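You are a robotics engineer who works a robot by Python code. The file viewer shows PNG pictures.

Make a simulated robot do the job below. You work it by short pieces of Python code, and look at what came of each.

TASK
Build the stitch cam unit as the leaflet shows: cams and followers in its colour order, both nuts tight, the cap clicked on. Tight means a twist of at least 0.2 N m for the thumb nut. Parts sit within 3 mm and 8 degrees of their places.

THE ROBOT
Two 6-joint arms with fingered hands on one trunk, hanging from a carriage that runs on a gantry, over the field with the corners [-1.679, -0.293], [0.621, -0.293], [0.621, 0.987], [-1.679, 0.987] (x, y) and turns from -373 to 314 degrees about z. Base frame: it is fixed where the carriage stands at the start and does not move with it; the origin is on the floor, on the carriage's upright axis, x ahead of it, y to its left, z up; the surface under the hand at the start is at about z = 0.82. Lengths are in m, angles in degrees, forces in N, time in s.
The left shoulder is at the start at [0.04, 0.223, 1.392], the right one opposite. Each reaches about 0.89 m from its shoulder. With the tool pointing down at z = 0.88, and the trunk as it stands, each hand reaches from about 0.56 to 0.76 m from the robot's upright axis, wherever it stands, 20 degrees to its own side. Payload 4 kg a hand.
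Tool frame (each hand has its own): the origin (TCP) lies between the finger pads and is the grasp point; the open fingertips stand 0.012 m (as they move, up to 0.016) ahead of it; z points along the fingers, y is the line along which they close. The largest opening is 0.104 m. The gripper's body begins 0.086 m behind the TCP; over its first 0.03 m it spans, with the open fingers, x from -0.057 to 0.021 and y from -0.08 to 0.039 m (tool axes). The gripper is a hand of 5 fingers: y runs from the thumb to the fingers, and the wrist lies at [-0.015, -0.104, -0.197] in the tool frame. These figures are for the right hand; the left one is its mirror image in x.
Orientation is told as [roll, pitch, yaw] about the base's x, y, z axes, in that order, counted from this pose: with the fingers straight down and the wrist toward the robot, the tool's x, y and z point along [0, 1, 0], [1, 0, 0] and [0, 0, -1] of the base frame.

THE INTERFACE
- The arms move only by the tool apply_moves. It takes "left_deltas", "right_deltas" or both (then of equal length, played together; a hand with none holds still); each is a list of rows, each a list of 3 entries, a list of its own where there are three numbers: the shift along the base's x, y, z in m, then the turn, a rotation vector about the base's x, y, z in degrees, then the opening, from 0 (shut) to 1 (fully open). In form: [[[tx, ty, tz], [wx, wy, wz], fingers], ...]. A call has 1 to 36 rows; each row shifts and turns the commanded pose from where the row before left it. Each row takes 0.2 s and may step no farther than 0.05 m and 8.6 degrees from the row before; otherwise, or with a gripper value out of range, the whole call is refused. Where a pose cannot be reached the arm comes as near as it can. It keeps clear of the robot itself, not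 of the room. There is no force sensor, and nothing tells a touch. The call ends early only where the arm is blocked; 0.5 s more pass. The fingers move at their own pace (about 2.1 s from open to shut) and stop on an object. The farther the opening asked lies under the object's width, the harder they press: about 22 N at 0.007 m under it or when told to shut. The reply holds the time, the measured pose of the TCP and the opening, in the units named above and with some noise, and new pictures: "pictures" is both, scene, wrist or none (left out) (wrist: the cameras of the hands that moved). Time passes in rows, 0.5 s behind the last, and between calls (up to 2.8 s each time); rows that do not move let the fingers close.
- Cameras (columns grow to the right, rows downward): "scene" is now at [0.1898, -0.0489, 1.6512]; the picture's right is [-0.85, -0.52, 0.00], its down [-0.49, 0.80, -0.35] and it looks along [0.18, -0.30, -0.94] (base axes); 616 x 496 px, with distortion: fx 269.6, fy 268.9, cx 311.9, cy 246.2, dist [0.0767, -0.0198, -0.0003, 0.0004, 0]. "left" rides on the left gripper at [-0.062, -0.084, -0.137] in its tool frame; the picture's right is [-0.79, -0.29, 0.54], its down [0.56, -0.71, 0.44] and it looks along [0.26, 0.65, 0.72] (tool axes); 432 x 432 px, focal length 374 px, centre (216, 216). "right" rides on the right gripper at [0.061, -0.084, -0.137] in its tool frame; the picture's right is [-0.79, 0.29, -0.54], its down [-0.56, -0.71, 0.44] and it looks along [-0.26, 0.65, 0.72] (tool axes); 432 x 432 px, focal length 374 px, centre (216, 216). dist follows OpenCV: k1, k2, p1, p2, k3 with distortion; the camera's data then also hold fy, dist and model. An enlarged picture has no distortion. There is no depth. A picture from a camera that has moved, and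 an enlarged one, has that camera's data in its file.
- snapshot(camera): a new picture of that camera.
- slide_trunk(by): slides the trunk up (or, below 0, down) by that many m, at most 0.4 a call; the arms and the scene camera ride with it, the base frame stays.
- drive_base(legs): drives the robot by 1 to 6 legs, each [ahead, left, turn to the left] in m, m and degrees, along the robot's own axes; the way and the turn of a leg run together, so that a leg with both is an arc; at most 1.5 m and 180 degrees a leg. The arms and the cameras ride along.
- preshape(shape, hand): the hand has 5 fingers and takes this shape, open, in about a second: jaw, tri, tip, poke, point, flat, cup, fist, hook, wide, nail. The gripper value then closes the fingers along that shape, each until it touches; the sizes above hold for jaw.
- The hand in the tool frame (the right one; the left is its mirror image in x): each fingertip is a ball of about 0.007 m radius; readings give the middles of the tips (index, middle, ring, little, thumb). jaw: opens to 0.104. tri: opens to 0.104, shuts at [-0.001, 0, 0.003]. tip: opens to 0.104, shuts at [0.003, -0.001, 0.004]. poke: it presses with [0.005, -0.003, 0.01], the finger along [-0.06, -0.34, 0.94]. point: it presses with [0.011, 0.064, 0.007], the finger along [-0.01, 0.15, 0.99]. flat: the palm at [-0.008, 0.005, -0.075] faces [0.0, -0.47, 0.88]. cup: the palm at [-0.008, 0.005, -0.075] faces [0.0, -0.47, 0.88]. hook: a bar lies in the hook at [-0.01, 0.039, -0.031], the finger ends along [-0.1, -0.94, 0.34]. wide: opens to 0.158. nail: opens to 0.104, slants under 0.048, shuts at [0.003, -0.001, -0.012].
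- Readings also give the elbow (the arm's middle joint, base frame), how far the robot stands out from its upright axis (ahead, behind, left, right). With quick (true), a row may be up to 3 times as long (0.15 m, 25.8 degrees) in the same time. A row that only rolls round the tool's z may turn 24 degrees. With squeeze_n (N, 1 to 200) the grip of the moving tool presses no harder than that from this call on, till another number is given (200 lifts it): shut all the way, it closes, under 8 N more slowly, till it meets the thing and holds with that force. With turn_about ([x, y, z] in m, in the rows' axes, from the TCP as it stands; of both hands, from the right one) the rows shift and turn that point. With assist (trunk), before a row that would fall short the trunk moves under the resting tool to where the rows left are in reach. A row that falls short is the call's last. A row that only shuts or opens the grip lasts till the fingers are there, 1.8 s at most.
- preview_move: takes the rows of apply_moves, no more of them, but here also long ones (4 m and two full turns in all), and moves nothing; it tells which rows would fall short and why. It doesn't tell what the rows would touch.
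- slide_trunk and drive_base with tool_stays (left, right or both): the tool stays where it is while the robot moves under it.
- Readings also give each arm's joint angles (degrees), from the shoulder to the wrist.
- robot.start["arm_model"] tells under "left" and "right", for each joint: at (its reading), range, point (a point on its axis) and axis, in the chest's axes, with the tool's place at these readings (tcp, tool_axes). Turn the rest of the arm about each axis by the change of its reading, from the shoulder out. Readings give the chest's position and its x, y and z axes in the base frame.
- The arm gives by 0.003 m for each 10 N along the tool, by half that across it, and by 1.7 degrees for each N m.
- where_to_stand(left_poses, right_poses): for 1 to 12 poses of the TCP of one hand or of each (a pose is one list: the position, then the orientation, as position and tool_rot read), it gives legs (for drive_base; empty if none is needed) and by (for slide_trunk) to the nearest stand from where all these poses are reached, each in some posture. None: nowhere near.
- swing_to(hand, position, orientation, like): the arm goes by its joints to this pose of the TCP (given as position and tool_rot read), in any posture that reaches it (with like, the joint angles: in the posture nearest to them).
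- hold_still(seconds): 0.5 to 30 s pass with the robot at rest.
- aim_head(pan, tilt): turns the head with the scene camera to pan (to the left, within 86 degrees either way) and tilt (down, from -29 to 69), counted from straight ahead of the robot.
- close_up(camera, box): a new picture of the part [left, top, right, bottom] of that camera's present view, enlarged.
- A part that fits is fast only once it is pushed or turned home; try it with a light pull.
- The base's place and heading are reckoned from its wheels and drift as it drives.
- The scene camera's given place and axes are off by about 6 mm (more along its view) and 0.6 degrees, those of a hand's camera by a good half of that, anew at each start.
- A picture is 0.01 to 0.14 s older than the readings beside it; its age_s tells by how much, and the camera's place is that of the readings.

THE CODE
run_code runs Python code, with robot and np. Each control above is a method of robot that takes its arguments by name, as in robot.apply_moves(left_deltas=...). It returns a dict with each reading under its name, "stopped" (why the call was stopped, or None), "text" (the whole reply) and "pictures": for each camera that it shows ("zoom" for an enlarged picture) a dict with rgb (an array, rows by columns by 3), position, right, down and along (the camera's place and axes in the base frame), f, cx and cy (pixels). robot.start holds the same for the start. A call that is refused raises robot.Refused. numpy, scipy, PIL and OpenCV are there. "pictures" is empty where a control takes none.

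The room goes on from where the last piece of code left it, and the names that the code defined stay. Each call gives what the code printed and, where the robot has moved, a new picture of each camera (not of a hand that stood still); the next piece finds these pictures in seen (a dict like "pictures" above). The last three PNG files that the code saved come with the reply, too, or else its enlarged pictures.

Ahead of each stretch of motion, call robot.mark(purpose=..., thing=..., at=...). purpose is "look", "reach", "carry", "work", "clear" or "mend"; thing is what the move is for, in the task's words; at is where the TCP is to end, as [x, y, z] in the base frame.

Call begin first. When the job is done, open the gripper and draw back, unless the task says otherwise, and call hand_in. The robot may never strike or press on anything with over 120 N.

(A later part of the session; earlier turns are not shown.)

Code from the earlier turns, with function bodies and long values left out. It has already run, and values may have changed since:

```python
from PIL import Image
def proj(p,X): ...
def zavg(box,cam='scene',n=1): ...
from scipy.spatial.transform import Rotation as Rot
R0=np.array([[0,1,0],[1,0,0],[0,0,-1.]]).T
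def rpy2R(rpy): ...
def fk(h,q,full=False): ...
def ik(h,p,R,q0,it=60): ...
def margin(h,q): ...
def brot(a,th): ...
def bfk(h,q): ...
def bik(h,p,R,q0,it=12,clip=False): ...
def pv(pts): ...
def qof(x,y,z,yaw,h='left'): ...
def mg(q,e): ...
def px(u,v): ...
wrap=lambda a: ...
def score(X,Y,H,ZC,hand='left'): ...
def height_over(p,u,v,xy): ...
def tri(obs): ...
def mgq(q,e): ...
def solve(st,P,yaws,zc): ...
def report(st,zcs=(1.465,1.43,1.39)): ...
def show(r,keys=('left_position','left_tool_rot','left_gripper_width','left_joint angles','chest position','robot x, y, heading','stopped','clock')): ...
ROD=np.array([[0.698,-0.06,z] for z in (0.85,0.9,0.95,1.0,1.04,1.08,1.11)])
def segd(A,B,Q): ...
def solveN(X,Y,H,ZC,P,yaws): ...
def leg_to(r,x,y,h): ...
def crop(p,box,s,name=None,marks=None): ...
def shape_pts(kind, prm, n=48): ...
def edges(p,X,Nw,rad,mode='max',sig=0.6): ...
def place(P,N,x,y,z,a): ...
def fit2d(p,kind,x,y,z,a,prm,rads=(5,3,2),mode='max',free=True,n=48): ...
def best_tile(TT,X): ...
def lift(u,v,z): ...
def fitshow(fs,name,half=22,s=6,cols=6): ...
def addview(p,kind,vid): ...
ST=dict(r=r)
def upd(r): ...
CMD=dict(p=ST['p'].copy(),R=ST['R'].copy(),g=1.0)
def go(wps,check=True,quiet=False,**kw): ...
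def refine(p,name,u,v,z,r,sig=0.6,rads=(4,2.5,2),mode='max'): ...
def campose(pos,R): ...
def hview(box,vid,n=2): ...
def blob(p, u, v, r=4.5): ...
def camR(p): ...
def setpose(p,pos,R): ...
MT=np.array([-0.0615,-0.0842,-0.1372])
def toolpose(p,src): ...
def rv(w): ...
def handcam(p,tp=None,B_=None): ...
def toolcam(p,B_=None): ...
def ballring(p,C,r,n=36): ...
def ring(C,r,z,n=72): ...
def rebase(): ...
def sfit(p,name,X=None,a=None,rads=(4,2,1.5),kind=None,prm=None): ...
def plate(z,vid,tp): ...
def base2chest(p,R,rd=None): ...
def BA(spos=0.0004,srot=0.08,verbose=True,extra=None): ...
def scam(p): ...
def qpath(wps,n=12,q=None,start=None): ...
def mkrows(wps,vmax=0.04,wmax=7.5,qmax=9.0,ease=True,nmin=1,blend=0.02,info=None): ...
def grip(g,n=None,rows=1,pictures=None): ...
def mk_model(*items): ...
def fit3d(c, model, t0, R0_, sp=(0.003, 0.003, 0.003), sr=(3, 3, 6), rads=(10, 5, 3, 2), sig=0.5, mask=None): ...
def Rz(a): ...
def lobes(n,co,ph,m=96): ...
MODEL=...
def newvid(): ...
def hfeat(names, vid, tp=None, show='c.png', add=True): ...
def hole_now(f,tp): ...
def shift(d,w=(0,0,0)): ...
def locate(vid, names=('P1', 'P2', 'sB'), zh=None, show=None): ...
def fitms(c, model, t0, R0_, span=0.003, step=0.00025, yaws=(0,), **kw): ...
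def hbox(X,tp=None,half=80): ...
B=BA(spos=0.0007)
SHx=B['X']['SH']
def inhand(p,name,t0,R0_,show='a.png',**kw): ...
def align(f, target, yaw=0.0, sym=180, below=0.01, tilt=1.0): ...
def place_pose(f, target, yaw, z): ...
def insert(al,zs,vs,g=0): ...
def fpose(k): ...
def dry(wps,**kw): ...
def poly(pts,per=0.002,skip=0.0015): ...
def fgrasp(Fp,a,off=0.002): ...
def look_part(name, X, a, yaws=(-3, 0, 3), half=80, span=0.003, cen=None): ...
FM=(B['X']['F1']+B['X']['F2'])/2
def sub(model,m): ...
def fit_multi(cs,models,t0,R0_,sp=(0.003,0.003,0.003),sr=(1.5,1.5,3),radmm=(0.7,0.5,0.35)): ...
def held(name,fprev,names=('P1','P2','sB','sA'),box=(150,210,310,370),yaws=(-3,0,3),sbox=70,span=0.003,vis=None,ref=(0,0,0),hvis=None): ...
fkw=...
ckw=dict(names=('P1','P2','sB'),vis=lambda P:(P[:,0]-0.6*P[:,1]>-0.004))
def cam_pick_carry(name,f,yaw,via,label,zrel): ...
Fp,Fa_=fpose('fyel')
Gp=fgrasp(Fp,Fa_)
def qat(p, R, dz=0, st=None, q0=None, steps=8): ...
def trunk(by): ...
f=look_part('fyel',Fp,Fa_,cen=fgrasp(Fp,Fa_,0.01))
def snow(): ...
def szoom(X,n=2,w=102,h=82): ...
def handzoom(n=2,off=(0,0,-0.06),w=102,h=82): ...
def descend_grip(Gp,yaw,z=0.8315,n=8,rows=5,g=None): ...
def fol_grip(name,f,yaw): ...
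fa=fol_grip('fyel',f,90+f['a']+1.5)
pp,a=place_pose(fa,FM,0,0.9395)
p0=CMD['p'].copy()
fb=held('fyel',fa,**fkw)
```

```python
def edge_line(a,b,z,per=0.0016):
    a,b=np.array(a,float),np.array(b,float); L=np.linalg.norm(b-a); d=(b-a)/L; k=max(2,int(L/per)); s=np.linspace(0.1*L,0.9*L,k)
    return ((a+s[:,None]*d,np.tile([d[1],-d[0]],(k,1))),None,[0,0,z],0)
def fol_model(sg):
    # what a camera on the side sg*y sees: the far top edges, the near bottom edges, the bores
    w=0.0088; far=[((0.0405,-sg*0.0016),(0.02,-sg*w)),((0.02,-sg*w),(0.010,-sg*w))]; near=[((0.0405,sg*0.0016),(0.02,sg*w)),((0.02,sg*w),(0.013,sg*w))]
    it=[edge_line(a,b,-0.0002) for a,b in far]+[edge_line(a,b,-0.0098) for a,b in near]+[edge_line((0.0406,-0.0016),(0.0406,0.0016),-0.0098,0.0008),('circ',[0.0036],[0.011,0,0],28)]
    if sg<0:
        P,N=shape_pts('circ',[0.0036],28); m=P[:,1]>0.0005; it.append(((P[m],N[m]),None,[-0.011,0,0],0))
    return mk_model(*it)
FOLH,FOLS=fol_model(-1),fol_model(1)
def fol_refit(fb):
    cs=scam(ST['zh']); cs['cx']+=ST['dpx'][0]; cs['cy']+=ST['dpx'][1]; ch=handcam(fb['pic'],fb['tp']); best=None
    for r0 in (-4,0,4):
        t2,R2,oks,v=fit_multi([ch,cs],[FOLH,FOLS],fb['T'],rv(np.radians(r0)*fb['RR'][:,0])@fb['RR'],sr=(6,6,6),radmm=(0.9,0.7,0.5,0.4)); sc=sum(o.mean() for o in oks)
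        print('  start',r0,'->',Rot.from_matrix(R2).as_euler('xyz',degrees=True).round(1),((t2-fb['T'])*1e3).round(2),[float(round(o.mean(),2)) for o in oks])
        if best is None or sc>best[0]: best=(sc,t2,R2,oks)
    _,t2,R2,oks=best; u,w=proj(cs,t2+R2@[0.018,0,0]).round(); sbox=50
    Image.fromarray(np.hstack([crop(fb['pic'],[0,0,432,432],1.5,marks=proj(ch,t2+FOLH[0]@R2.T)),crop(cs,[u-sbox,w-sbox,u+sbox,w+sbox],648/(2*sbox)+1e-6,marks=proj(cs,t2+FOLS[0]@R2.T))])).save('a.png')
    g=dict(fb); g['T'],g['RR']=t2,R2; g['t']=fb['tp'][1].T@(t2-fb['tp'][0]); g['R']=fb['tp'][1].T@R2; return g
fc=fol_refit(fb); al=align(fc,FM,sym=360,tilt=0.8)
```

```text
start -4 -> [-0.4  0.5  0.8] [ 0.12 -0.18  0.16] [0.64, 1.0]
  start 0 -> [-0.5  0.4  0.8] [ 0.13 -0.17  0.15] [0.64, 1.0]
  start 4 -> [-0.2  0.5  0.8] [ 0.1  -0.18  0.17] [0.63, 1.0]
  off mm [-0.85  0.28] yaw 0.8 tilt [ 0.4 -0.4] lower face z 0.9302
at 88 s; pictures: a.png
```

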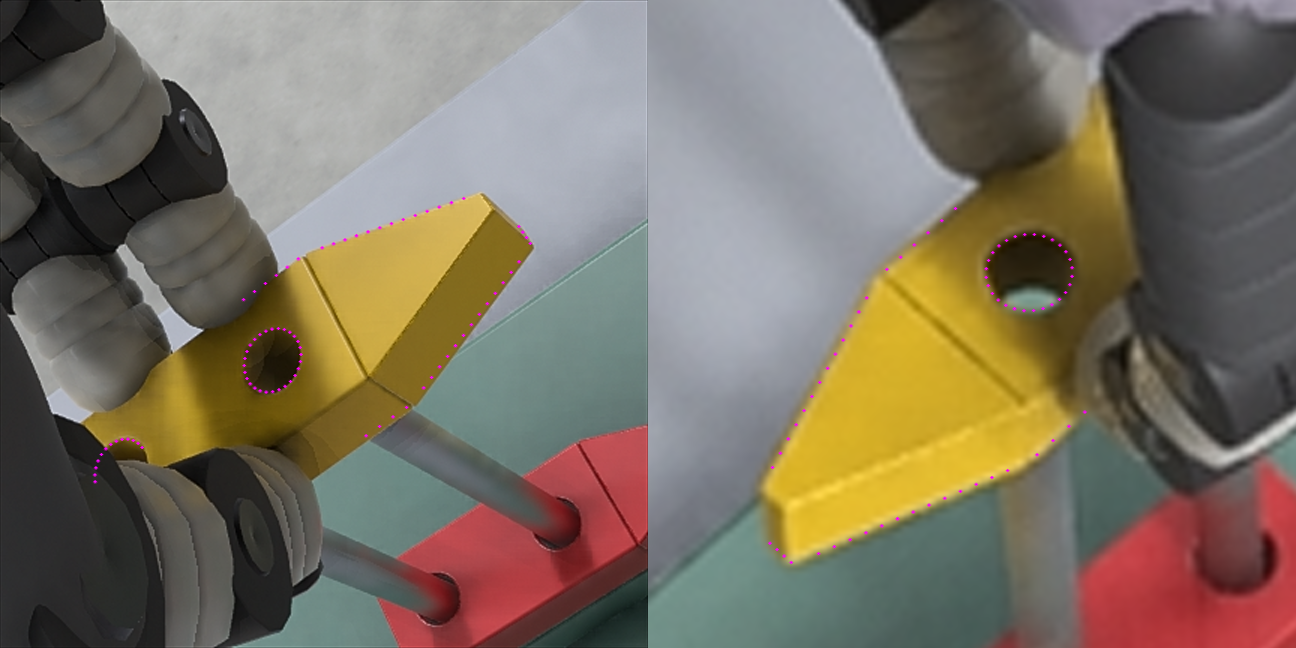

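```python
r=insert(al,[0.934,0.922,0.908],[0.005,0.006,0.008])
p=hview([170,200,330,360],newvid()); crop(p,[0,0,432,432],1.4,'a.png')
def rod_clear(Q,rd=None):
    rd=rd or ST['r']; ax=np.array(rd['chest axes']).T; c=np.array(rd['chest position']); Q=np.atleast_2d(Q).astype(float); p,R,PP,A=bfk('left',Q); W=lambda V:c+V@ax.T
    camp=p+R@MT; ch=[W(PP[:,1]),W(PP[:,2]),W(PP[:,3]),W(PP[:,4]-0.0626*A[:,4]*np.sign(np.sum(A[:,4]*(PP[:,4]-PP[:,3]),1))[:,None]),W(PP[:,4]),W(p)]
    d=[segd(ch[i],ch[i+1],ROD).min() for i in range(5)]+[segd(W(camp),W(PP[:,4]),ROD).min()]
    return np.round(d,3)
def dry(wps,**kw):
    rows,_,_,_=mkrows(wps,**kw); Q=ST['Q']; print(len(rows),'rows; q min',Q.min(0).round(0),'max',Q.max(0).round(0),'end',Q[-1].round(0),'ik err %.4f'%ST['worst'],'rod',rod_clear(Q))
    rr=[]; k=int(np.ceil(len(rows)/36))
    for i in range(0,len(rows),k):
        R=np.eye(3)
        for x in rows[i:i+k]: R=rv(np.radians(x[1]))@R
        rr.append([np.sum([x[0] for x in rows[i:i+k]],0).tolist(),np.degrees(Rot.from_matrix(R).as_rotvec()).tolist(),rows[i][2]])
    print('  ',robot.preview_move(left_deltas=rr)['text'].split('\n')[0])
C=B['X']['cblue']; p0=CMD['p'].copy()
for yw in (110,90,75):
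    dry([(np.r_[p0[:2],0.976],None,0.3),((0.24,-0.005,0.972),90,0.5),((0.42,0.005,0.885),yw,0.55),((C[0],C[1],0.865),yw,0.55),((C[0],C[1],0.831),yw,0.55)],qmax=6.5)
Fp,Fa_=fpose('fblue'); print(Fp,Fa_)
for yw in (90+Fa_,270+Fa_):
    for z in (0.832,0.87): q,e=qat([Fp[0],Fp[1],z],yw); print(yw,z,q,e,rod_clear(q))
```

```text
t=89.9 6 rows; at [ 0.0717 -0.0276  0.9109] [-0.5, -0.3, 85.9] err mm [-0.9  0.4  2.9] w 0.0136 q [28.8, 21.6, 0.0, 57.5, 54.7, -98.6, -103.8] chest [0.5524, 0.3435, 1.4477]
20 rows; q min [ -62.   22.    0.   57.   55. -106. -105.] max [ 29.  55.   0. 122.  81. -33. -70.] end [-56.  40.   0. 112.  76. -39. -89.] ik err 0.0000 rod [0.171 0.1   0.097 0.19  0.19  0.123]
   every row is in reach
19 rows; q min [ -56.   22.    0.   57.   55. -106. -105.] max [ 29.  52.   0. 120.  81. -50. -75.] end [ -51.   39.    0.  111.   73.  -56. -100.] ik err 0.0000 rod [0.149 0.099 0.099 0.226 0.216 0.148]
   every row is in reach
19 rows; q min [ -51.   22.    0.   57.   55. -106. -109.] max [ 29.  49.   0. 119.  81. -65. -75.] end [ -46.   36.    0.  111.   68.  -69. -109.] ik err 0.0000 rod [0.126 0.094 0.096 0.251 0.22  0.174]
   every row is in reach
[ 0.5717 -0.0784  0.8317] -176.78321409048183
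-86.78321409048183 0.832 [-60.  10.   0. 101. -39. -55. 128.] 0.0 [0.211 0.141 0.123 0.147 0.128 0.147]
-86.78321409048183 0.87 [-65.  11.   0. 110. -37. -59. 126.] 0.0 [0.233 0.154 0.124 0.148 0.128 0.148]
93.21678590951817 0.832 [ -62.   55.    0.   99.  105.  -41. -125.] 0.0 [0.241 0.178 0.157 0.186 0.13  0.121]
93.21678590951817 0.87 [ -66.   72.    0.  107.  127.  -27. -134.] 0.0952 [0.313 0.264 0.236 0.231 0.216 0.163]
at 90 s; pictures: scene, left, a.png
```

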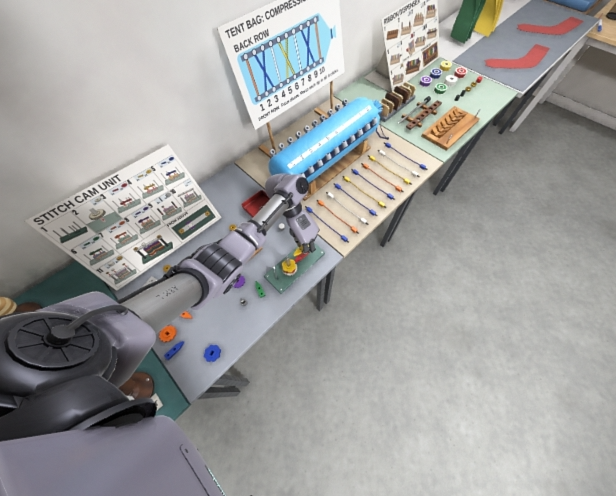

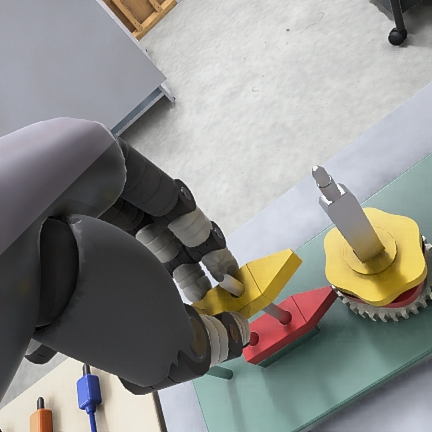

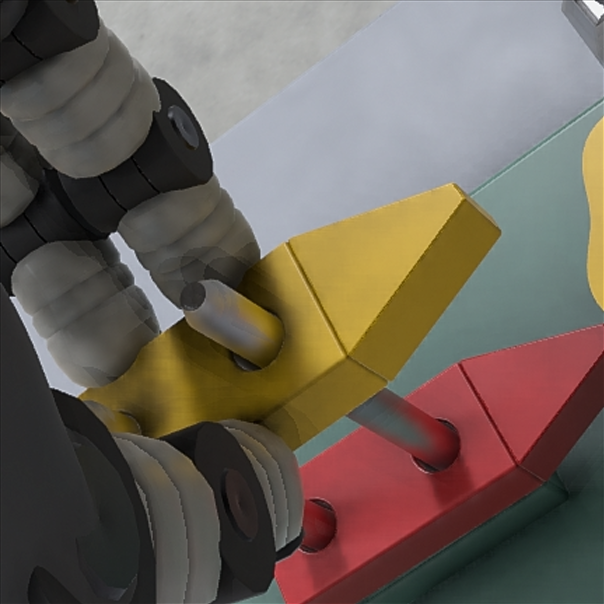

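```python
print('earlier, yellow cam',rod_clear([[-32.9,34,0,106.6,68.8,-63.4,-85.6],[-35.8,38.4,0,112,70.1,-61.5,-81]]),'gear',rod_clear([[-37.2,47.3,0,99.2,83.6,-66.3,-110.2],[-48.5,50.9,0,101.3,88.4,-57.7,-115.8]]))
rd=dict(ST['r']); rd['chest position']=np.array(rd['chest position'])+[0,0,0.018]; print(ST['r']['trunk travel left (down, up)'])
for P_,yw in (((0.3,-0.01,0.95),95),((0.36,-0.02,0.93),100),((0.42,-0.01,0.90),105),((0.46,0.0,0.885),110),((C[0],C[1],0.865),110),((C[0],C[1],0.831),110),((C[0],C[1],0.831),125)):
    q,e=qat(P_,yw,0.018); print(P_,yw,q,e,rod_clear(q,rd))
for P_,yw in (((0.30,-0.03,0.95),190),((0.36,-0.03,0.93),220),((0.42,-0.04,0.90),250),((0.5,-0.06,0.88),270),((Fp[0],Fp[1],0.86),273),((Fp[0],Fp[1],0.832),273)):
    q,e=qat(P_,yw,0.018); print(P_,yw,q,e,rod_clear(q,rd))
```

```text
earlier, yellow cam [0.097 0.097 0.141 0.33  0.33  0.258] gear [0.164 0.16  0.165 0.262 0.206 0.19 ]
[-0.78, 0.02]
(0.3, -0.01, 0.95) 95 [-28.  51.   0. 116.  81. -67. -76.] 0.0 [0.203 0.203 0.241 0.402 0.402 0.332]
(0.36, -0.02, 0.93) 100 [-44.  60.   0. 118.  84. -48. -77.] 0.0 [0.255 0.24  0.241 0.336 0.337 0.266]
(0.42, -0.01, 0.9) 105 [-53.  55.   0. 118.  80. -40. -79.] 0.0 [0.239 0.197 0.195 0.269 0.272 0.199]
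(0.46, 0.0, 0.885) 110 [-59.  50.   0. 118.  77. -35. -80.] 0.0 [0.231 0.166 0.157 0.218 0.218 0.149]
(np.float64(0.48962602498101476), np.float64(0.009851953705842263), 0.865) 110 [-59.  43.   0. 115.  76. -37. -86.] 0.0 [0.208 0.132 0.121 0.187 0.187 0.119]
(np.float64(0.48962602498101476), np.float64(0.009851953705842263), 0.831) 110 [-53.  37.   0. 108.  77. -42. -92.] 0.0 [0.169 0.098 0.095 0.189 0.189 0.122]
(np.float64(0.48962602498101476), np.float64(0.009851953705842263), 0.831) 125 [-56.  35.   0. 109.  76. -31. -82.] 0.0 [0.177 0.093 0.084 0.163 0.163 0.119]
(0.3, -0.03, 0.95) 190 [-45.  27.   0. 124.  -2. -44.  36.] 0.0 [0.121 0.101 0.108 0.288 0.297 0.297]
(0.36, -0.03, 0.93) 220 [-49.  12.   0. 120. -26. -49.  64.] 0.0 [0.166 0.13  0.13  0.26  0.26  0.26 ]
(0.42, -0.04, 0.9) 250 [-49.   5.   0. 114. -38. -59.  92.] 0.0 [0.195 0.159 0.159 0.256 0.256 0.256]
(0.5, -0.06, 0.88) 270 [-55.   7.   0. 110. -37. -64. 114.] 0.0 [0.211 0.152 0.146 0.208 0.194 0.208]
(np.float64(0.5716795442692009), np.float64(-0.07840814050796377), 0.86) 273 [-62.  10.   0. 103. -39. -56. 127.] 0.0 [0.234 0.155 0.125 0.143 0.119 0.143]
(np.float64(0.5716795442692009), np.float64(-0.07840814050796377), 0.832) 273 [-58.   9.   0.  97. -41. -53. 129.] 0.0 [0.217 0.146 0.127 0.147 0.127 0.148]
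at 90 s; pictures: none, as the robot has not moved
```

```python
robot.mark(purpose='clear',thing='yellow follower',at=[0.072,-0.027,0.975])
r=grip(0.27,rows=1)
r=trunk(0.017); p0=CMD['p'].copy(); ca=20.3
robot.mark(purpose='reach',thing='blue cam',at=[C[0],C[1],0.831])
W=[(np.r_[p0[:2],0.976],None,0.3),((0.24,-0.025,0.974),92,0.45),((0.36,-0.02,0.93),100,0.55),((0.46,0.0,0.888),107,0.55),((C[0],C[1],0.872),108,0.55),((C[0],C[1],0.857),108,0.55)]
dry(W,qmax=6)
r=go(W,vmax=[0.03,0.045,0.04,0.035,0.02,0.015],qmax=6,blend=0.012)
f=look_part('cblue',C,ca)
zs=szoom(np.r_[0.11,-0.027,0.86]); crop(zs,[130,70,490,430],2,'b.png');
```

```text
t=91.4 w 0.0289 at [ 0.0716 -0.0279  0.9086] [-0.4, -0.4, 85.9] tips [[-0.0069, 0.0208, 0.0034], [0.0111, 0.0207, 0.0049], [-0.0001, -0.0227, 0.0026]] None
t=92.3 trunk [0.5513, 0.3434, 1.4638] hand [ 0.071  -0.0275  0.9266] err [-1.6  0.5  2.5] None
20 rows; q min [ -60.   22.    0.   57.   55. -104. -104.] max [ 29.  60.   0. 120.  85. -36. -77.] end [-57.  42.   0. 114.  76. -39. -88.] ik err 0.0000 rod [0.198 0.126 0.119 0.194 0.194 0.124]
   every row is in reach
t=97.4 22 rows; at [0.4887 0.0094 0.8587] [-0.3, 0.0, 108.0] err mm [-0.9 -0.5  1.7] w 0.0559 q [-57.6, 42.8, 0.0, 114.4, 76.2, -39.0, -87.3] chest [0.5513, 0.3434, 1.4638]
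cblue seen off mm [-1.06  0.7  -0.41] yaw 20.3 inl 0.72
at 97 s; pictures: scene, right, left, a.png, b.png
```

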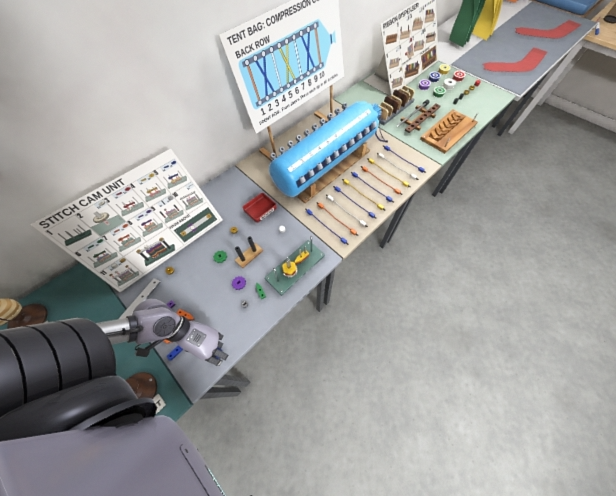

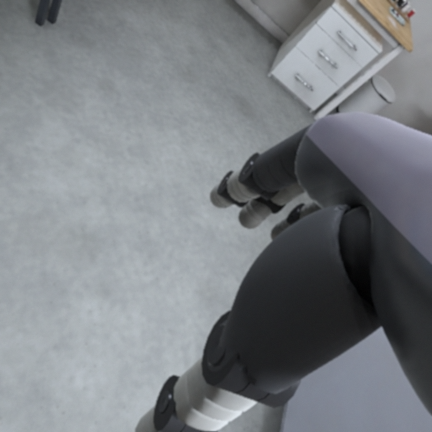

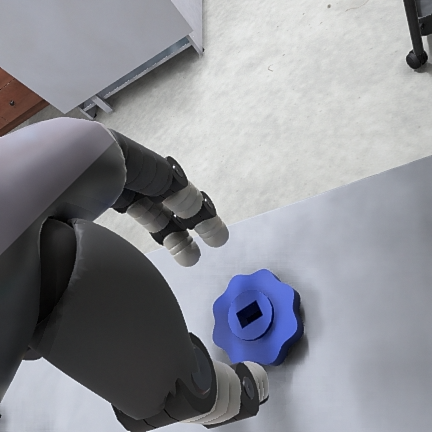

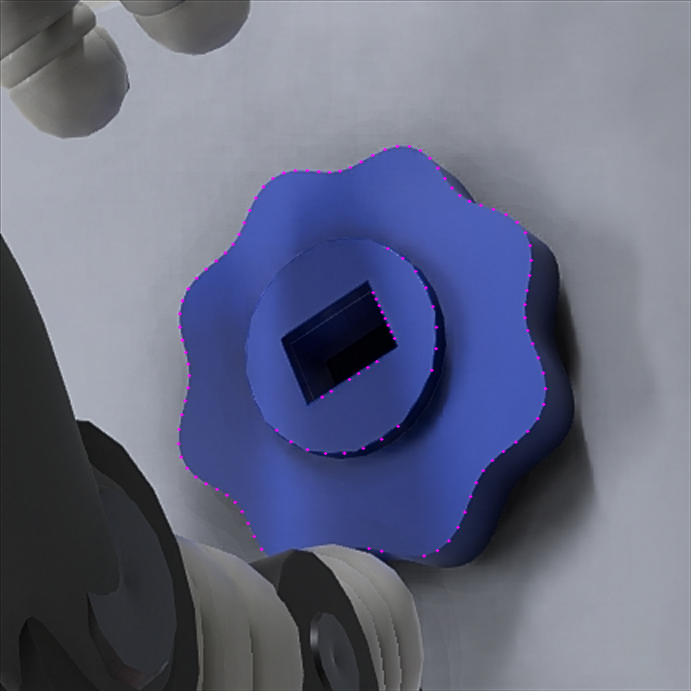

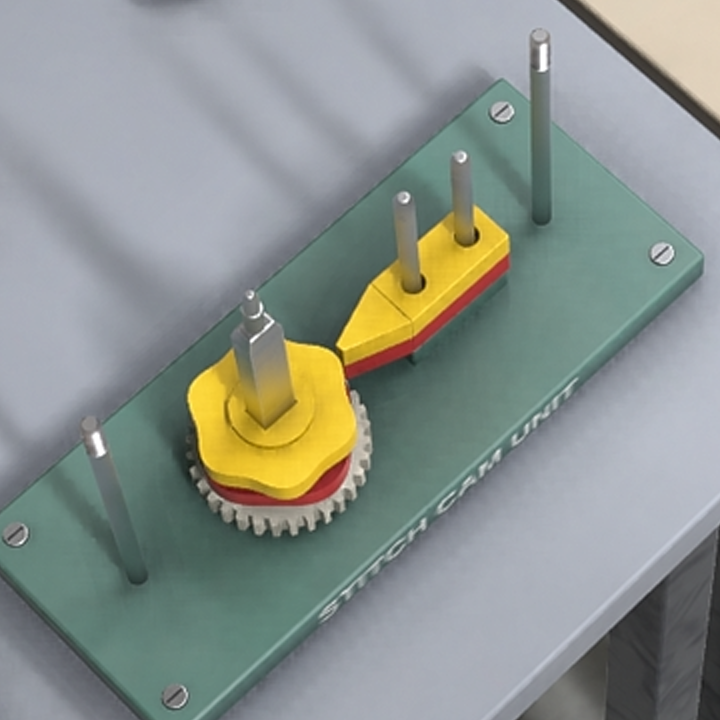

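```python
def cam_pick_carry(name,f,yaw,via,label,zrel,pref=100):
    r=descend_grip(f['t'],yaw,z=0.8308)
    p=hview([150,210,310,370],newvid()); fa=inhand(p,name,ST['R'].T@(f['t']-ST['p']),ST['R'].T@Rz(f['a']),yaws=(-3,0,3),sp=(0.003,0.003,0.001),show='b.png')
    if not(0.036<r['left_gripper_width']<0.049 and fa['inl']>0.45): raise RuntimeError('check the grip')
    ya=min((0,180),key=lambda y:abs(wrap(place_pose(fa,SHx,y,0.96)[1]-pref))); pp,a=place_pose(fa,SHx,ya,0.960); pp=pp+[0.0006,0,0]; print(pp,a); p0=CMD['p'].copy()
    robot.mark(purpose='carry',thing=label,at=[pp[0],pp[1],zrel])
    w=[(p0+[0,0,0.03],None,0)]+[(v,a if y is None else y,0) for v,y in via]+[(np.r_[pp[:2],0.972],a,0),(pp,a,0)]
    go(w,vmax=[0.011]+[0.04]*len(via)+[0.03,0.012],qmax=6.5,blend=0.012); return fa
fa=cam_pick_carry('cblue',f,108,[((0.46,0.0,0.888),106),((0.36,-0.02,0.93),100),((0.245,-0.025,0.975),None)],'blue cam',0.882)
fb=held('cblue',fa,**ckw); al=align(fb,SHx,tilt=0.6)
```

```text
t=98.4 4 rows; at [0.4872 0.0106 0.8335] [-0.3, 0.0, 107.9] err mm [-1.4  0.   2.7] w 0.0559 q [-53.0, 37.7, 0.0, 109.1, 75.9, -43.2, -91.6] chest [0.5514, 0.3435, 1.4638]
t=100.1 w 0.0401 at [0.487  0.0105 0.8339] [-0.3, 0.1, 108.0] tips [[-0.0073, 0.0285, 0.0034], [0.01, 0.0265, 0.0041], [0.0003, -0.0305, 0.0027]] None
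cblue in tool: t [-1.93 -0.42  2.27] change [ 0.44 -0.01  0.39 -0.69 -0.02 -0.2 ] sd [0.11 0.17 0.3  0.24 0.26 0.23] inl 0.68
[ 0.136  -0.0262  0.9623] 87.93109855829503
t=104.2 18 rows; at [ 0.1345 -0.0262  0.9652] [-0.4, 0.2, 88.0] err mm [-1.5  0.   2.9] w 0.0001 q [11.6, 30.0, 0.0, 87.1, 67.0, -100.0, -87.5] chest [0.5513, 0.3434, 1.4638]
cblue in tool [-4.96  2.53  2.03] change [ 3.1  2.8  0.3  0.5 -0.5  1.8] inl 0.29
  P1 off mm [0.53 0.1 ] r 2.00 inl 1.00 
  P2 off mm [0.62 0.28] r 2.02 inl 1.00 
  sB off mm [0.3  0.24] r 3.44 inl 0.83 
  true-read mm [-0.59 -0.22  0.17] [-0.05 -0.08  0.  ] n 3 4 scene shift px [-0.3 -0.6] max res 0.3
  head camera: shift [0.32 3.13] inl 0.46 rays miss by mm 0.56 crossing moves it [-0.89  1.81 -3.06]
  joint fit moves it by [0.01 0.05 0.24] [0.06 0.27 0.11] inl [0.24, 0.31]
  off mm [0.88 4.44] yaw 2.0 tilt [0.1 0.2] lower face z 0.9506
at 104 s; pictures: scene, left, b.png, a.png
```

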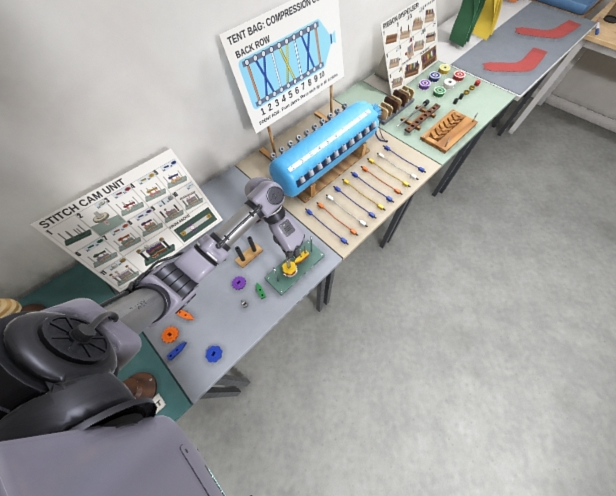

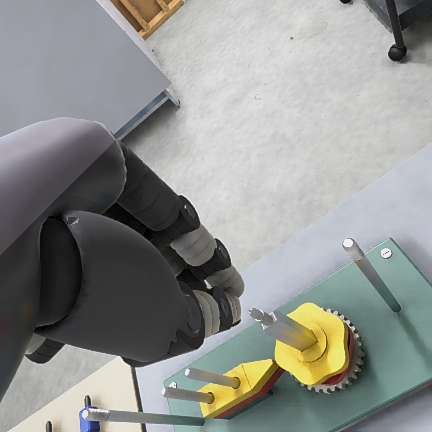

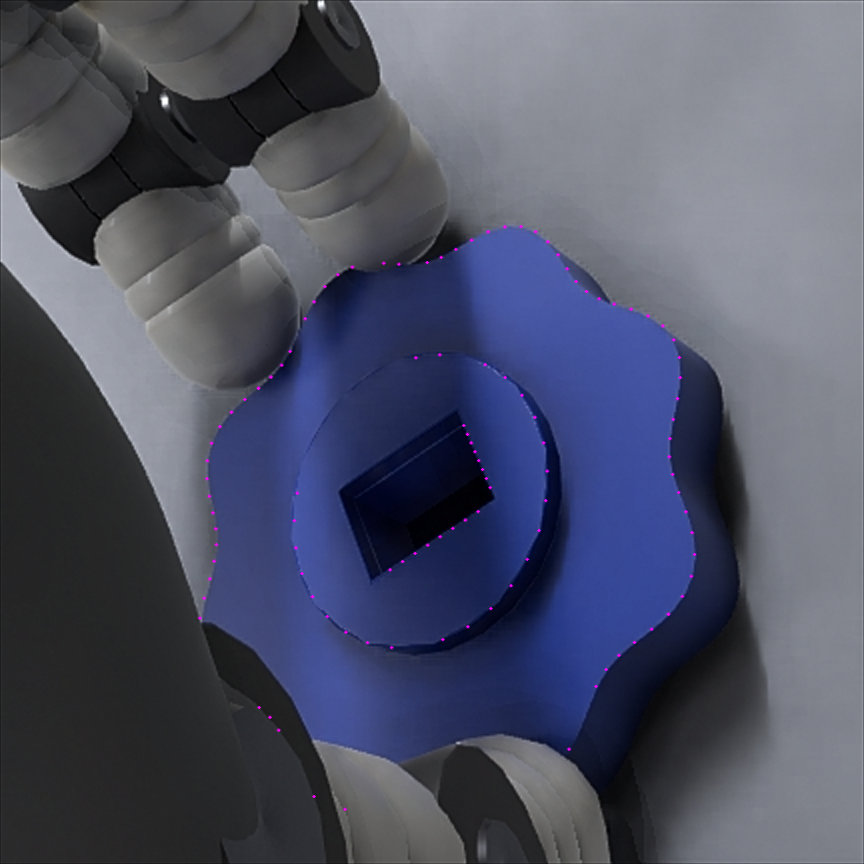

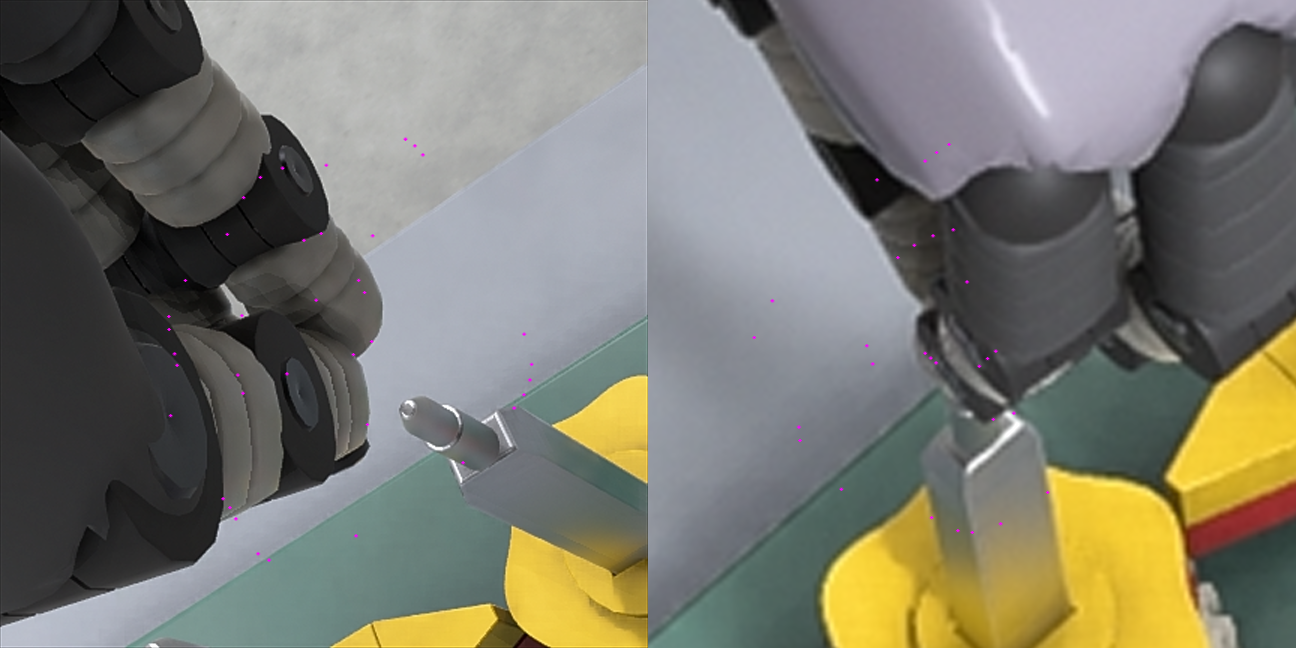

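```python
CMD['p']=CMD['p']+np.array([-0.0013,0,0.0026])
zz=szoom(C,2); g=fitms(scam(zz),MODEL['cblue'],C,Rz(20.3),span=0.006,yaws=(-9,-6,-3,0,3,6,9),sp=(0.003,0.003,0.0001),sr=(0.1,0.1,5),rads=(2,1.5)); print('blue cam now',g['v'].round(1),g['inl'])
C=g['t']; ca=Rot.from_matrix(g['R']).as_euler('ZYX',degrees=True)[0]
assert g['inl']>0.7
robot.mark(purpose='mend',thing='blue cam',at=[C[0],C[1],0.831])
W=[(CMD['p']+[0.01,0,0.01],None,0.1),((0.24,-0.025,0.974),92,0.45),((0.36,-0.02,0.93),100,0.55),((0.46,0.0,0.888),107,0.55),((C[0],C[1],0.872),ca+89,0.55),((C[0],C[1],0.855),ca+89,0.55)]
r=go(W,vmax=[0.02,0.04,0.04,0.035,0.02,0.015],qmax=6,blend=0.012)
f=look_part('cblue',C,ca)
```

```text
blue cam now [ 0.1 -0.6  0.  -0.   0.  -0.4] 0.99375
t=108.1 17 rows; at [0.4895 0.009  0.8537] [-0.2, 0.1, 108.9] err mm [-0.4 -0.3 -1.3] w 0.0561 q [-56.9, 41.7, 0.0, 113.4, 76.0, -39.1, -87.4] chest [0.5513, 0.3434, 1.4638]
cblue seen off mm [ 0.16 -0.03 -0.53] yaw 19.9 inl 0.78
at 108 s; pictures: scene, left, a.png
```

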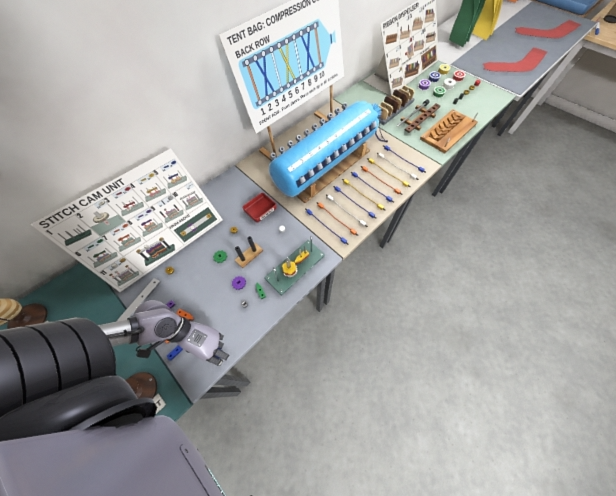

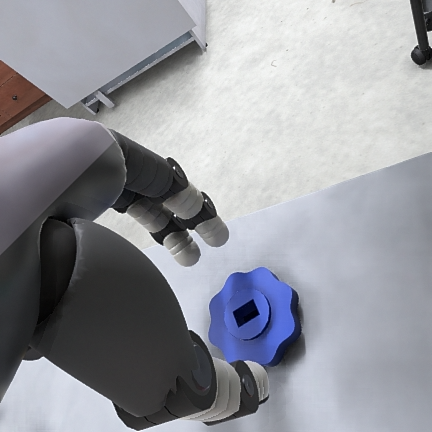

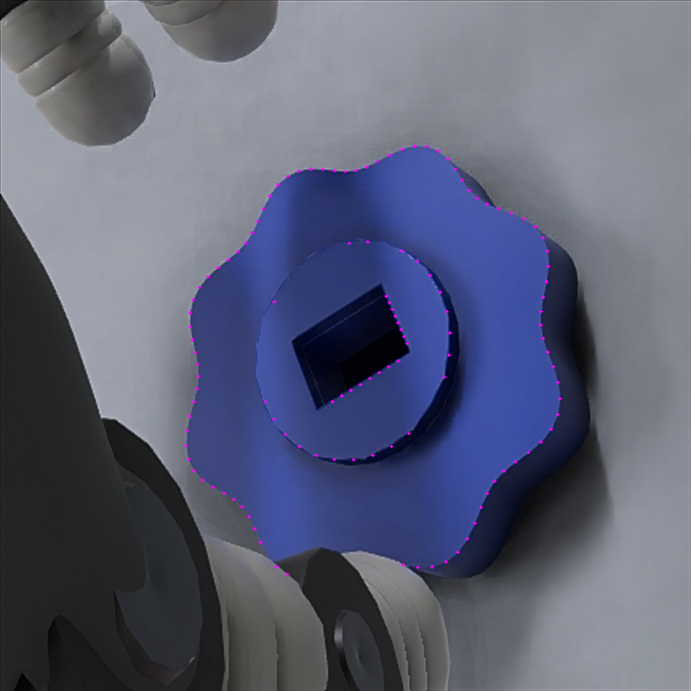

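```python
def cam_pick_carry(name,f,yaw,via,label,zrel,pref=100,z=0.8303):
    r=descend_grip(f['t'],yaw,z=z)
    p=hview([150,210,310,370],newvid()); fa=inhand(p,name,ST['R'].T@(f['t']-ST['p']),ST['R'].T@Rz(f['a']),yaws=(-3,0,3),sp=(0.003,0.003,0.001),show='b.png')
    if not(0.036<r['left_gripper_width']<0.049 and fa['inl']>0.45 and fa['t'][2]<0.0009): raise RuntimeError('check the grip')
    ya=min((0,180),key=lambda y:abs(wrap(place_pose(fa,SHx,y,0.96)[1]-pref))); pp,a=place_pose(fa,SHx,ya,0.960); pp=pp+[0.0006,0,0]; print(pp,a); p0=CMD['p'].copy()
    robot.mark(purpose='carry',thing=label,at=[pp[0],pp[1],zrel])
    r=go([(p0+[0,0,0.026],None,0)],vmax=0.009,ease=False)
    if r['left_gripper_width']<0.036: raise RuntimeError('slipped')
    w=[(v,a if y is None else y,0) for v,y in via]+[(np.r_[pp[:2],0.972],a,0),(pp,a,0)]
    go(w,vmax=[0.04]*len(via)+[0.03,0.012],qmax=6.5,blend=0.012); return fa
fa=cam_pick_carry('cblue',f,109,[((0.46,0.0,0.888),106),((0.36,-0.02,0.93),100),((0.245,-0.025,0.975),None)],'blue cam',0.882)
fb=held('cblue',fa,**ckw); al=align(fb,SHx,tilt=0.6)
```

```text
t=109.3 4 rows; at [0.4902 0.0094 0.8321] [-0.3, 0.0, 109.0] err mm [0.1 0.1 1.8] w 0.0562 q [-53.0, 37.4, 0.0, 108.5, 76.5, -42.5, -92.0] chest [0.5513, 0.3432, 1.464]
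t=110.8 w 0.0455 at [0.4892 0.0105 0.8321] [-0.3, -0.3, 109.0] tips [[-0.0077, 0.0301, 0.0045], [0.0093, 0.027, 0.0045], [0.0009, -0.0341, 0.0033]] None
cblue in tool: t [-1.07 -1.53  0.  ] change [ 0.64 -0.13  0.96 -0.51  0.43  0.6 ] sd [0.12 0.2  0.34 0.28 0.29 0.21] inl 0.62
[ 0.1368 -0.0251  0.96  ] 88.5261869624881
t=111.9 3 rows; at [0.489  0.01   0.8554] [-0.2, 0.2, 109.0] err mm [-1.1  0.7 -0.9] w 0.0401 q [-57.4, 42.1, 0.0, 113.9, 75.9, -38.7, -87.0] chest [0.5514, 0.3435, 1.4638]
t=115.4 15 rows; at [ 0.1379 -0.0228  0.9608] [-0.4, 0.1, 88.5] err mm [1.1 2.3 0.8] w 0.04 q [10.5, 29.9, 0.0, 87.7, 66.9, -99.0, -87.2] chest [0.5514, 0.3435, 1.4638]
cblue in tool [-1.43 -2.04 -0.78] change [ 0.3 -0.5  0.8 -1.4 -0.9  0.6] inl 0.62
  P1 off mm [0.63 1.03] r 2.00 inl 1.00 
  P2 off mm [0.95 1.45] r 2.02 inl 1.00 
  sB off mm [0.71 1.38] r 3.42 inl 0.79 
  true-read mm [-0.66 -1.02 -0.04] [-0.18  0.04  0.08] n 3 4 scene shift px [-0.1 -0.1] max res 1.8
  head camera: shift [-0.05  1.17] inl 0.74 rays miss by mm 0.14 crossing moves it [-0.44  0.68 -1.19]
  joint fit moves it by [ 0.07  0.02 -0.07] [ 0.73 -0.32 -0.21] inl [0.56, 0.72]
  off mm [1.13 1.18] yaw 0.5 tilt [1.1 0.5] lower face z 0.9503
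at 115 s; pictures: scene, left, b.png, a.png
```

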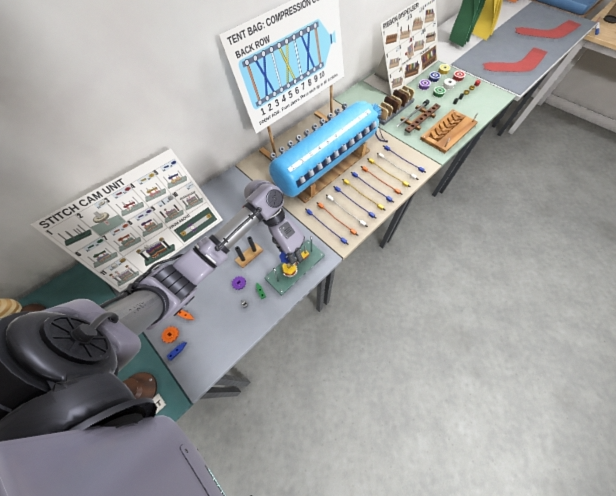

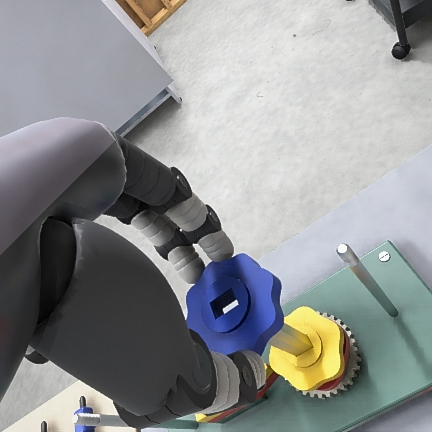

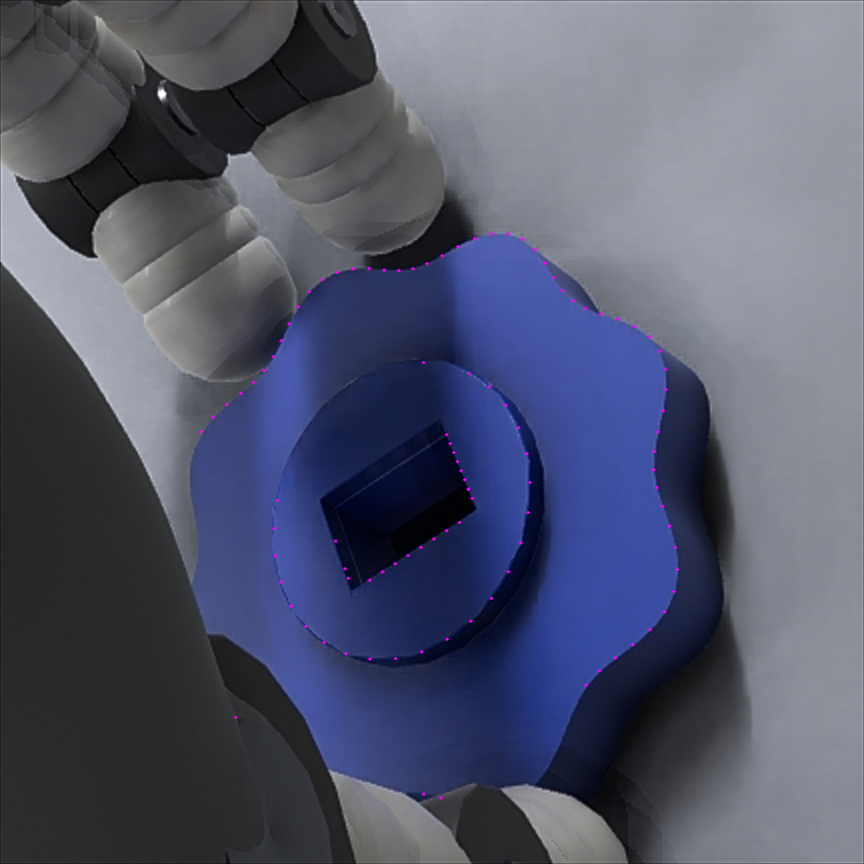

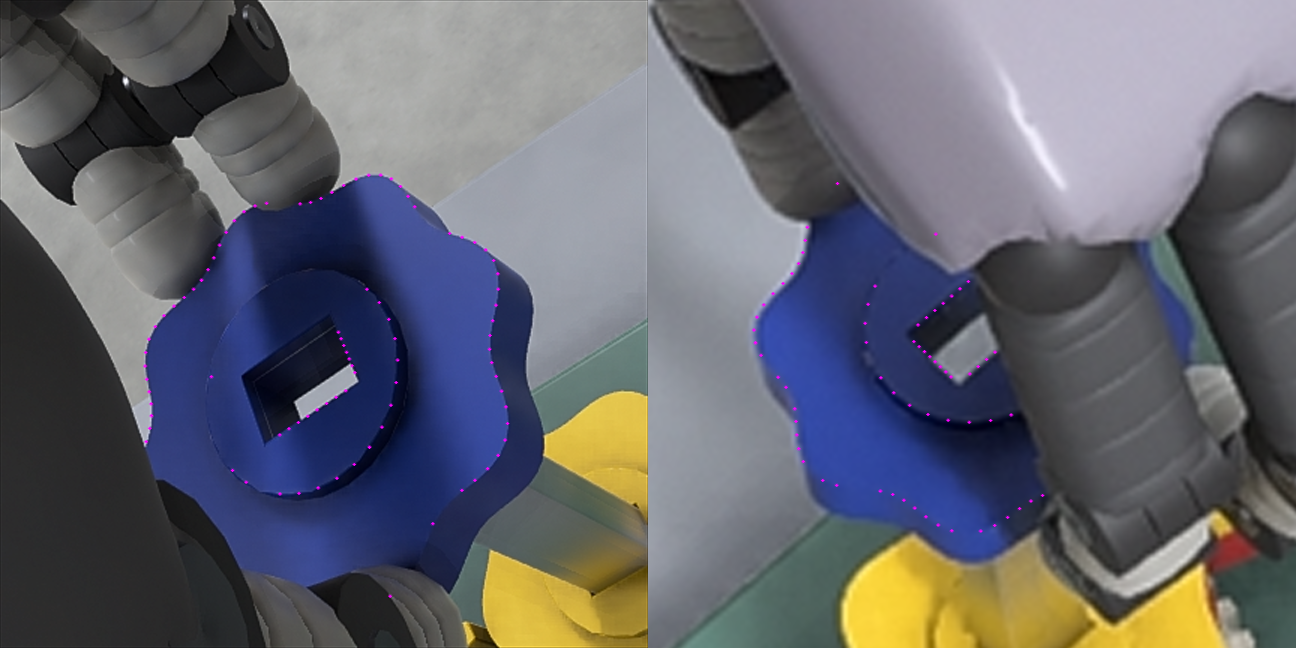

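```python
r=insert(al,[0.936,0.921,0.880],[0.012,0.007,0.014])
p=hview([150,210,310,370],newvid()); fc=inhand(p,'cblue',fb['t'],fb['R'],span=0.001)
Fp,Fa_=fpose('fblue'); Gp=fgrasp(Fp,Fa_); p0=CMD['p'].copy()
VIA=[((0.22,-0.03,0.976),150),((0.30,-0.01,0.97),205),((0.42,-0.03,0.91),250),((0.52,-0.065,0.875),270)]
W=[(np.r_[p0[:2],0.976],None,0.52)]+[(v,y,0.3) for v,y in VIA]+[((Gp[0],Gp[1],0.864),450+Fa_,0.3),((Gp[0],Gp[1],0.854),450+Fa_,0.3)]
dry(W,qmax=7)
```

```text
t=117.3 8 rows; at [ 0.1343 -0.0251  0.8809] [0.1, -0.9, 88.2] err mm [-1.5  1.4  0.9] w 0.0399 q [14.8, 24.2, 0.0, 68.6, 60.5, -92.9, -101.8] chest [0.5514, 0.3435, 1.4638]
cblue in tool: t [-1.11 -1.21  0.54] change [ 0.07  0.15 -0.07  0.08 -0.08  0.1 ] sd [0.11 0.18 0.29 0.25 0.23 0.2 ] inl 0.60
31 rows; q min [ -62.    3.    0.   68.  -40.  -99. -103.] max [ 15.  48.   0. 128.  75. -44. 128.] end [-61.  10.   0. 103. -39. -56. 128.] ik err 0.0000 rod [0.105 0.1   0.124 0.147 0.126 0.148]
   every row is in reach
at 117 s; pictures: scene, left, a.png
```

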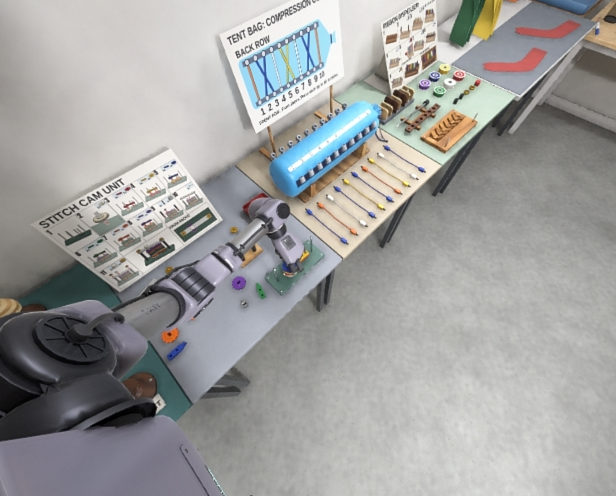

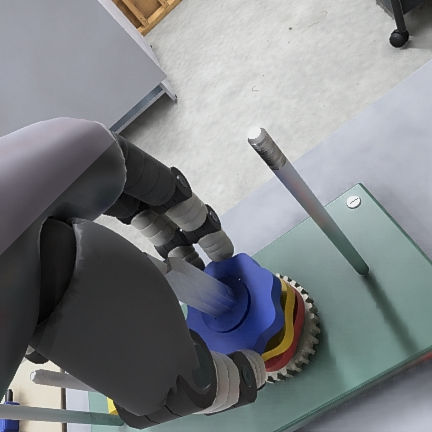

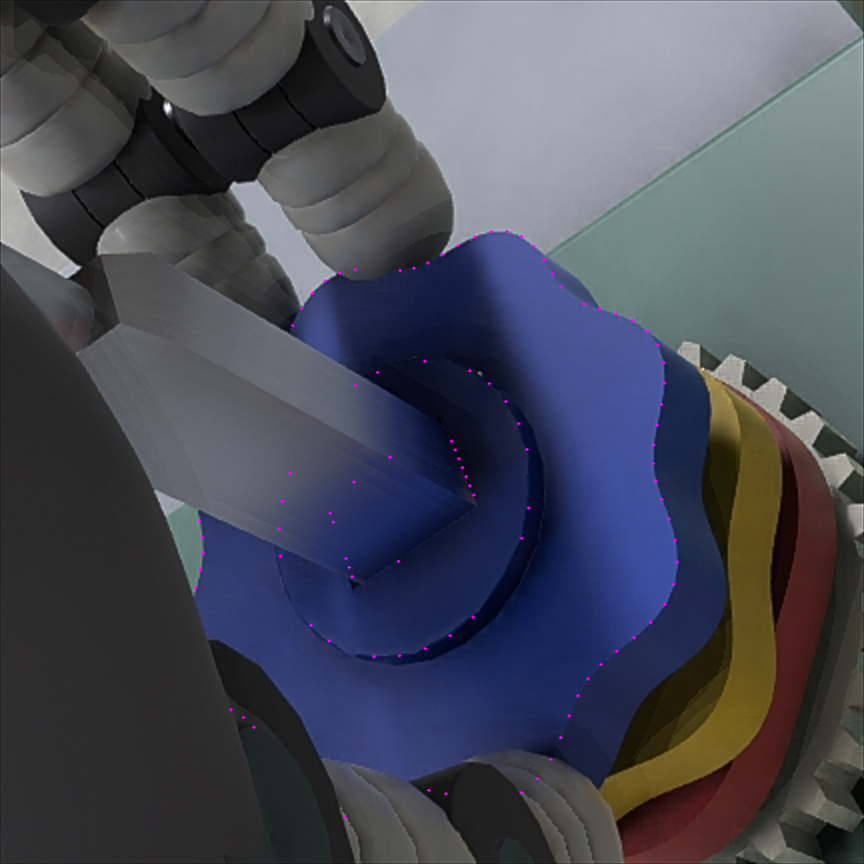

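```python
VIA=[((0.175,-0.02,0.978),150),((0.22,-0.015,0.978),205),((0.32,-0.025,0.95),250),((0.46,-0.055,0.895),270)]
W=[(np.r_[p0[:2],0.976],None,0.52)]+[(v,y,0.28) for v,y in VIA]+[((Gp[0],Gp[1]+0.001,0.866),450+Fa_,0.27),((Gp[0],Gp[1]+0.001,0.854),450+Fa_,0.27)]
dry(W,qmax=7); assert rod_clear(ST['Q']).min()>0.1
robot.mark(purpose='clear',thing='blue cam',at=[0.137,-0.027,0.975])
r=grip(0.5,rows=1)
robot.mark(purpose='reach',thing='blue follower',at=[Gp[0],Gp[1],0.832])
r=go(W,vmax=[0.03,0.04,0.04,0.04,0.04,0.03,0.012],qmax=7,wmax=8,blend=0.01)
f=look_part('fblue',Fp,Fa_,cen=fgrasp(Fp,Fa_,0.01))
```

```text
33 rows; q min [ -62.    0.    0.   68.  -39.  -99. -103.] max [ 15.  41.   0. 123.  73. -55. 127.] end [-61.  10.   0. 103. -39. -56. 127.] ik err 0.0000 rod [0.102 0.102 0.126 0.148 0.126 0.148]
   every row is in reach
t=118.7 w 0.0522 at [ 0.1345 -0.0253  0.8812] [0.1, -0.8, 88.0] tips [[-0.0087, 0.0333, 0.0045], [0.0101, 0.0331, 0.0046], [0.0005, -0.0344, 0.0036]] None
t=125.9 34 rows; at [ 0.5702 -0.0781  0.8547] [-0.5, 0.2, -86.8] err mm [ 0.5 -0.6  0.7] w 0.0274 q [-61.4, 9.8, 0.0, 102.7, -39.3, -55.6, 128.0] chest [0.5513, 0.3435, 1.4638]
fblue seen off mm [ 0.95 -2.16 -0.8 ] yaw -176.9 inl 0.85
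at 126 s; pictures: scene, left, a.png
```

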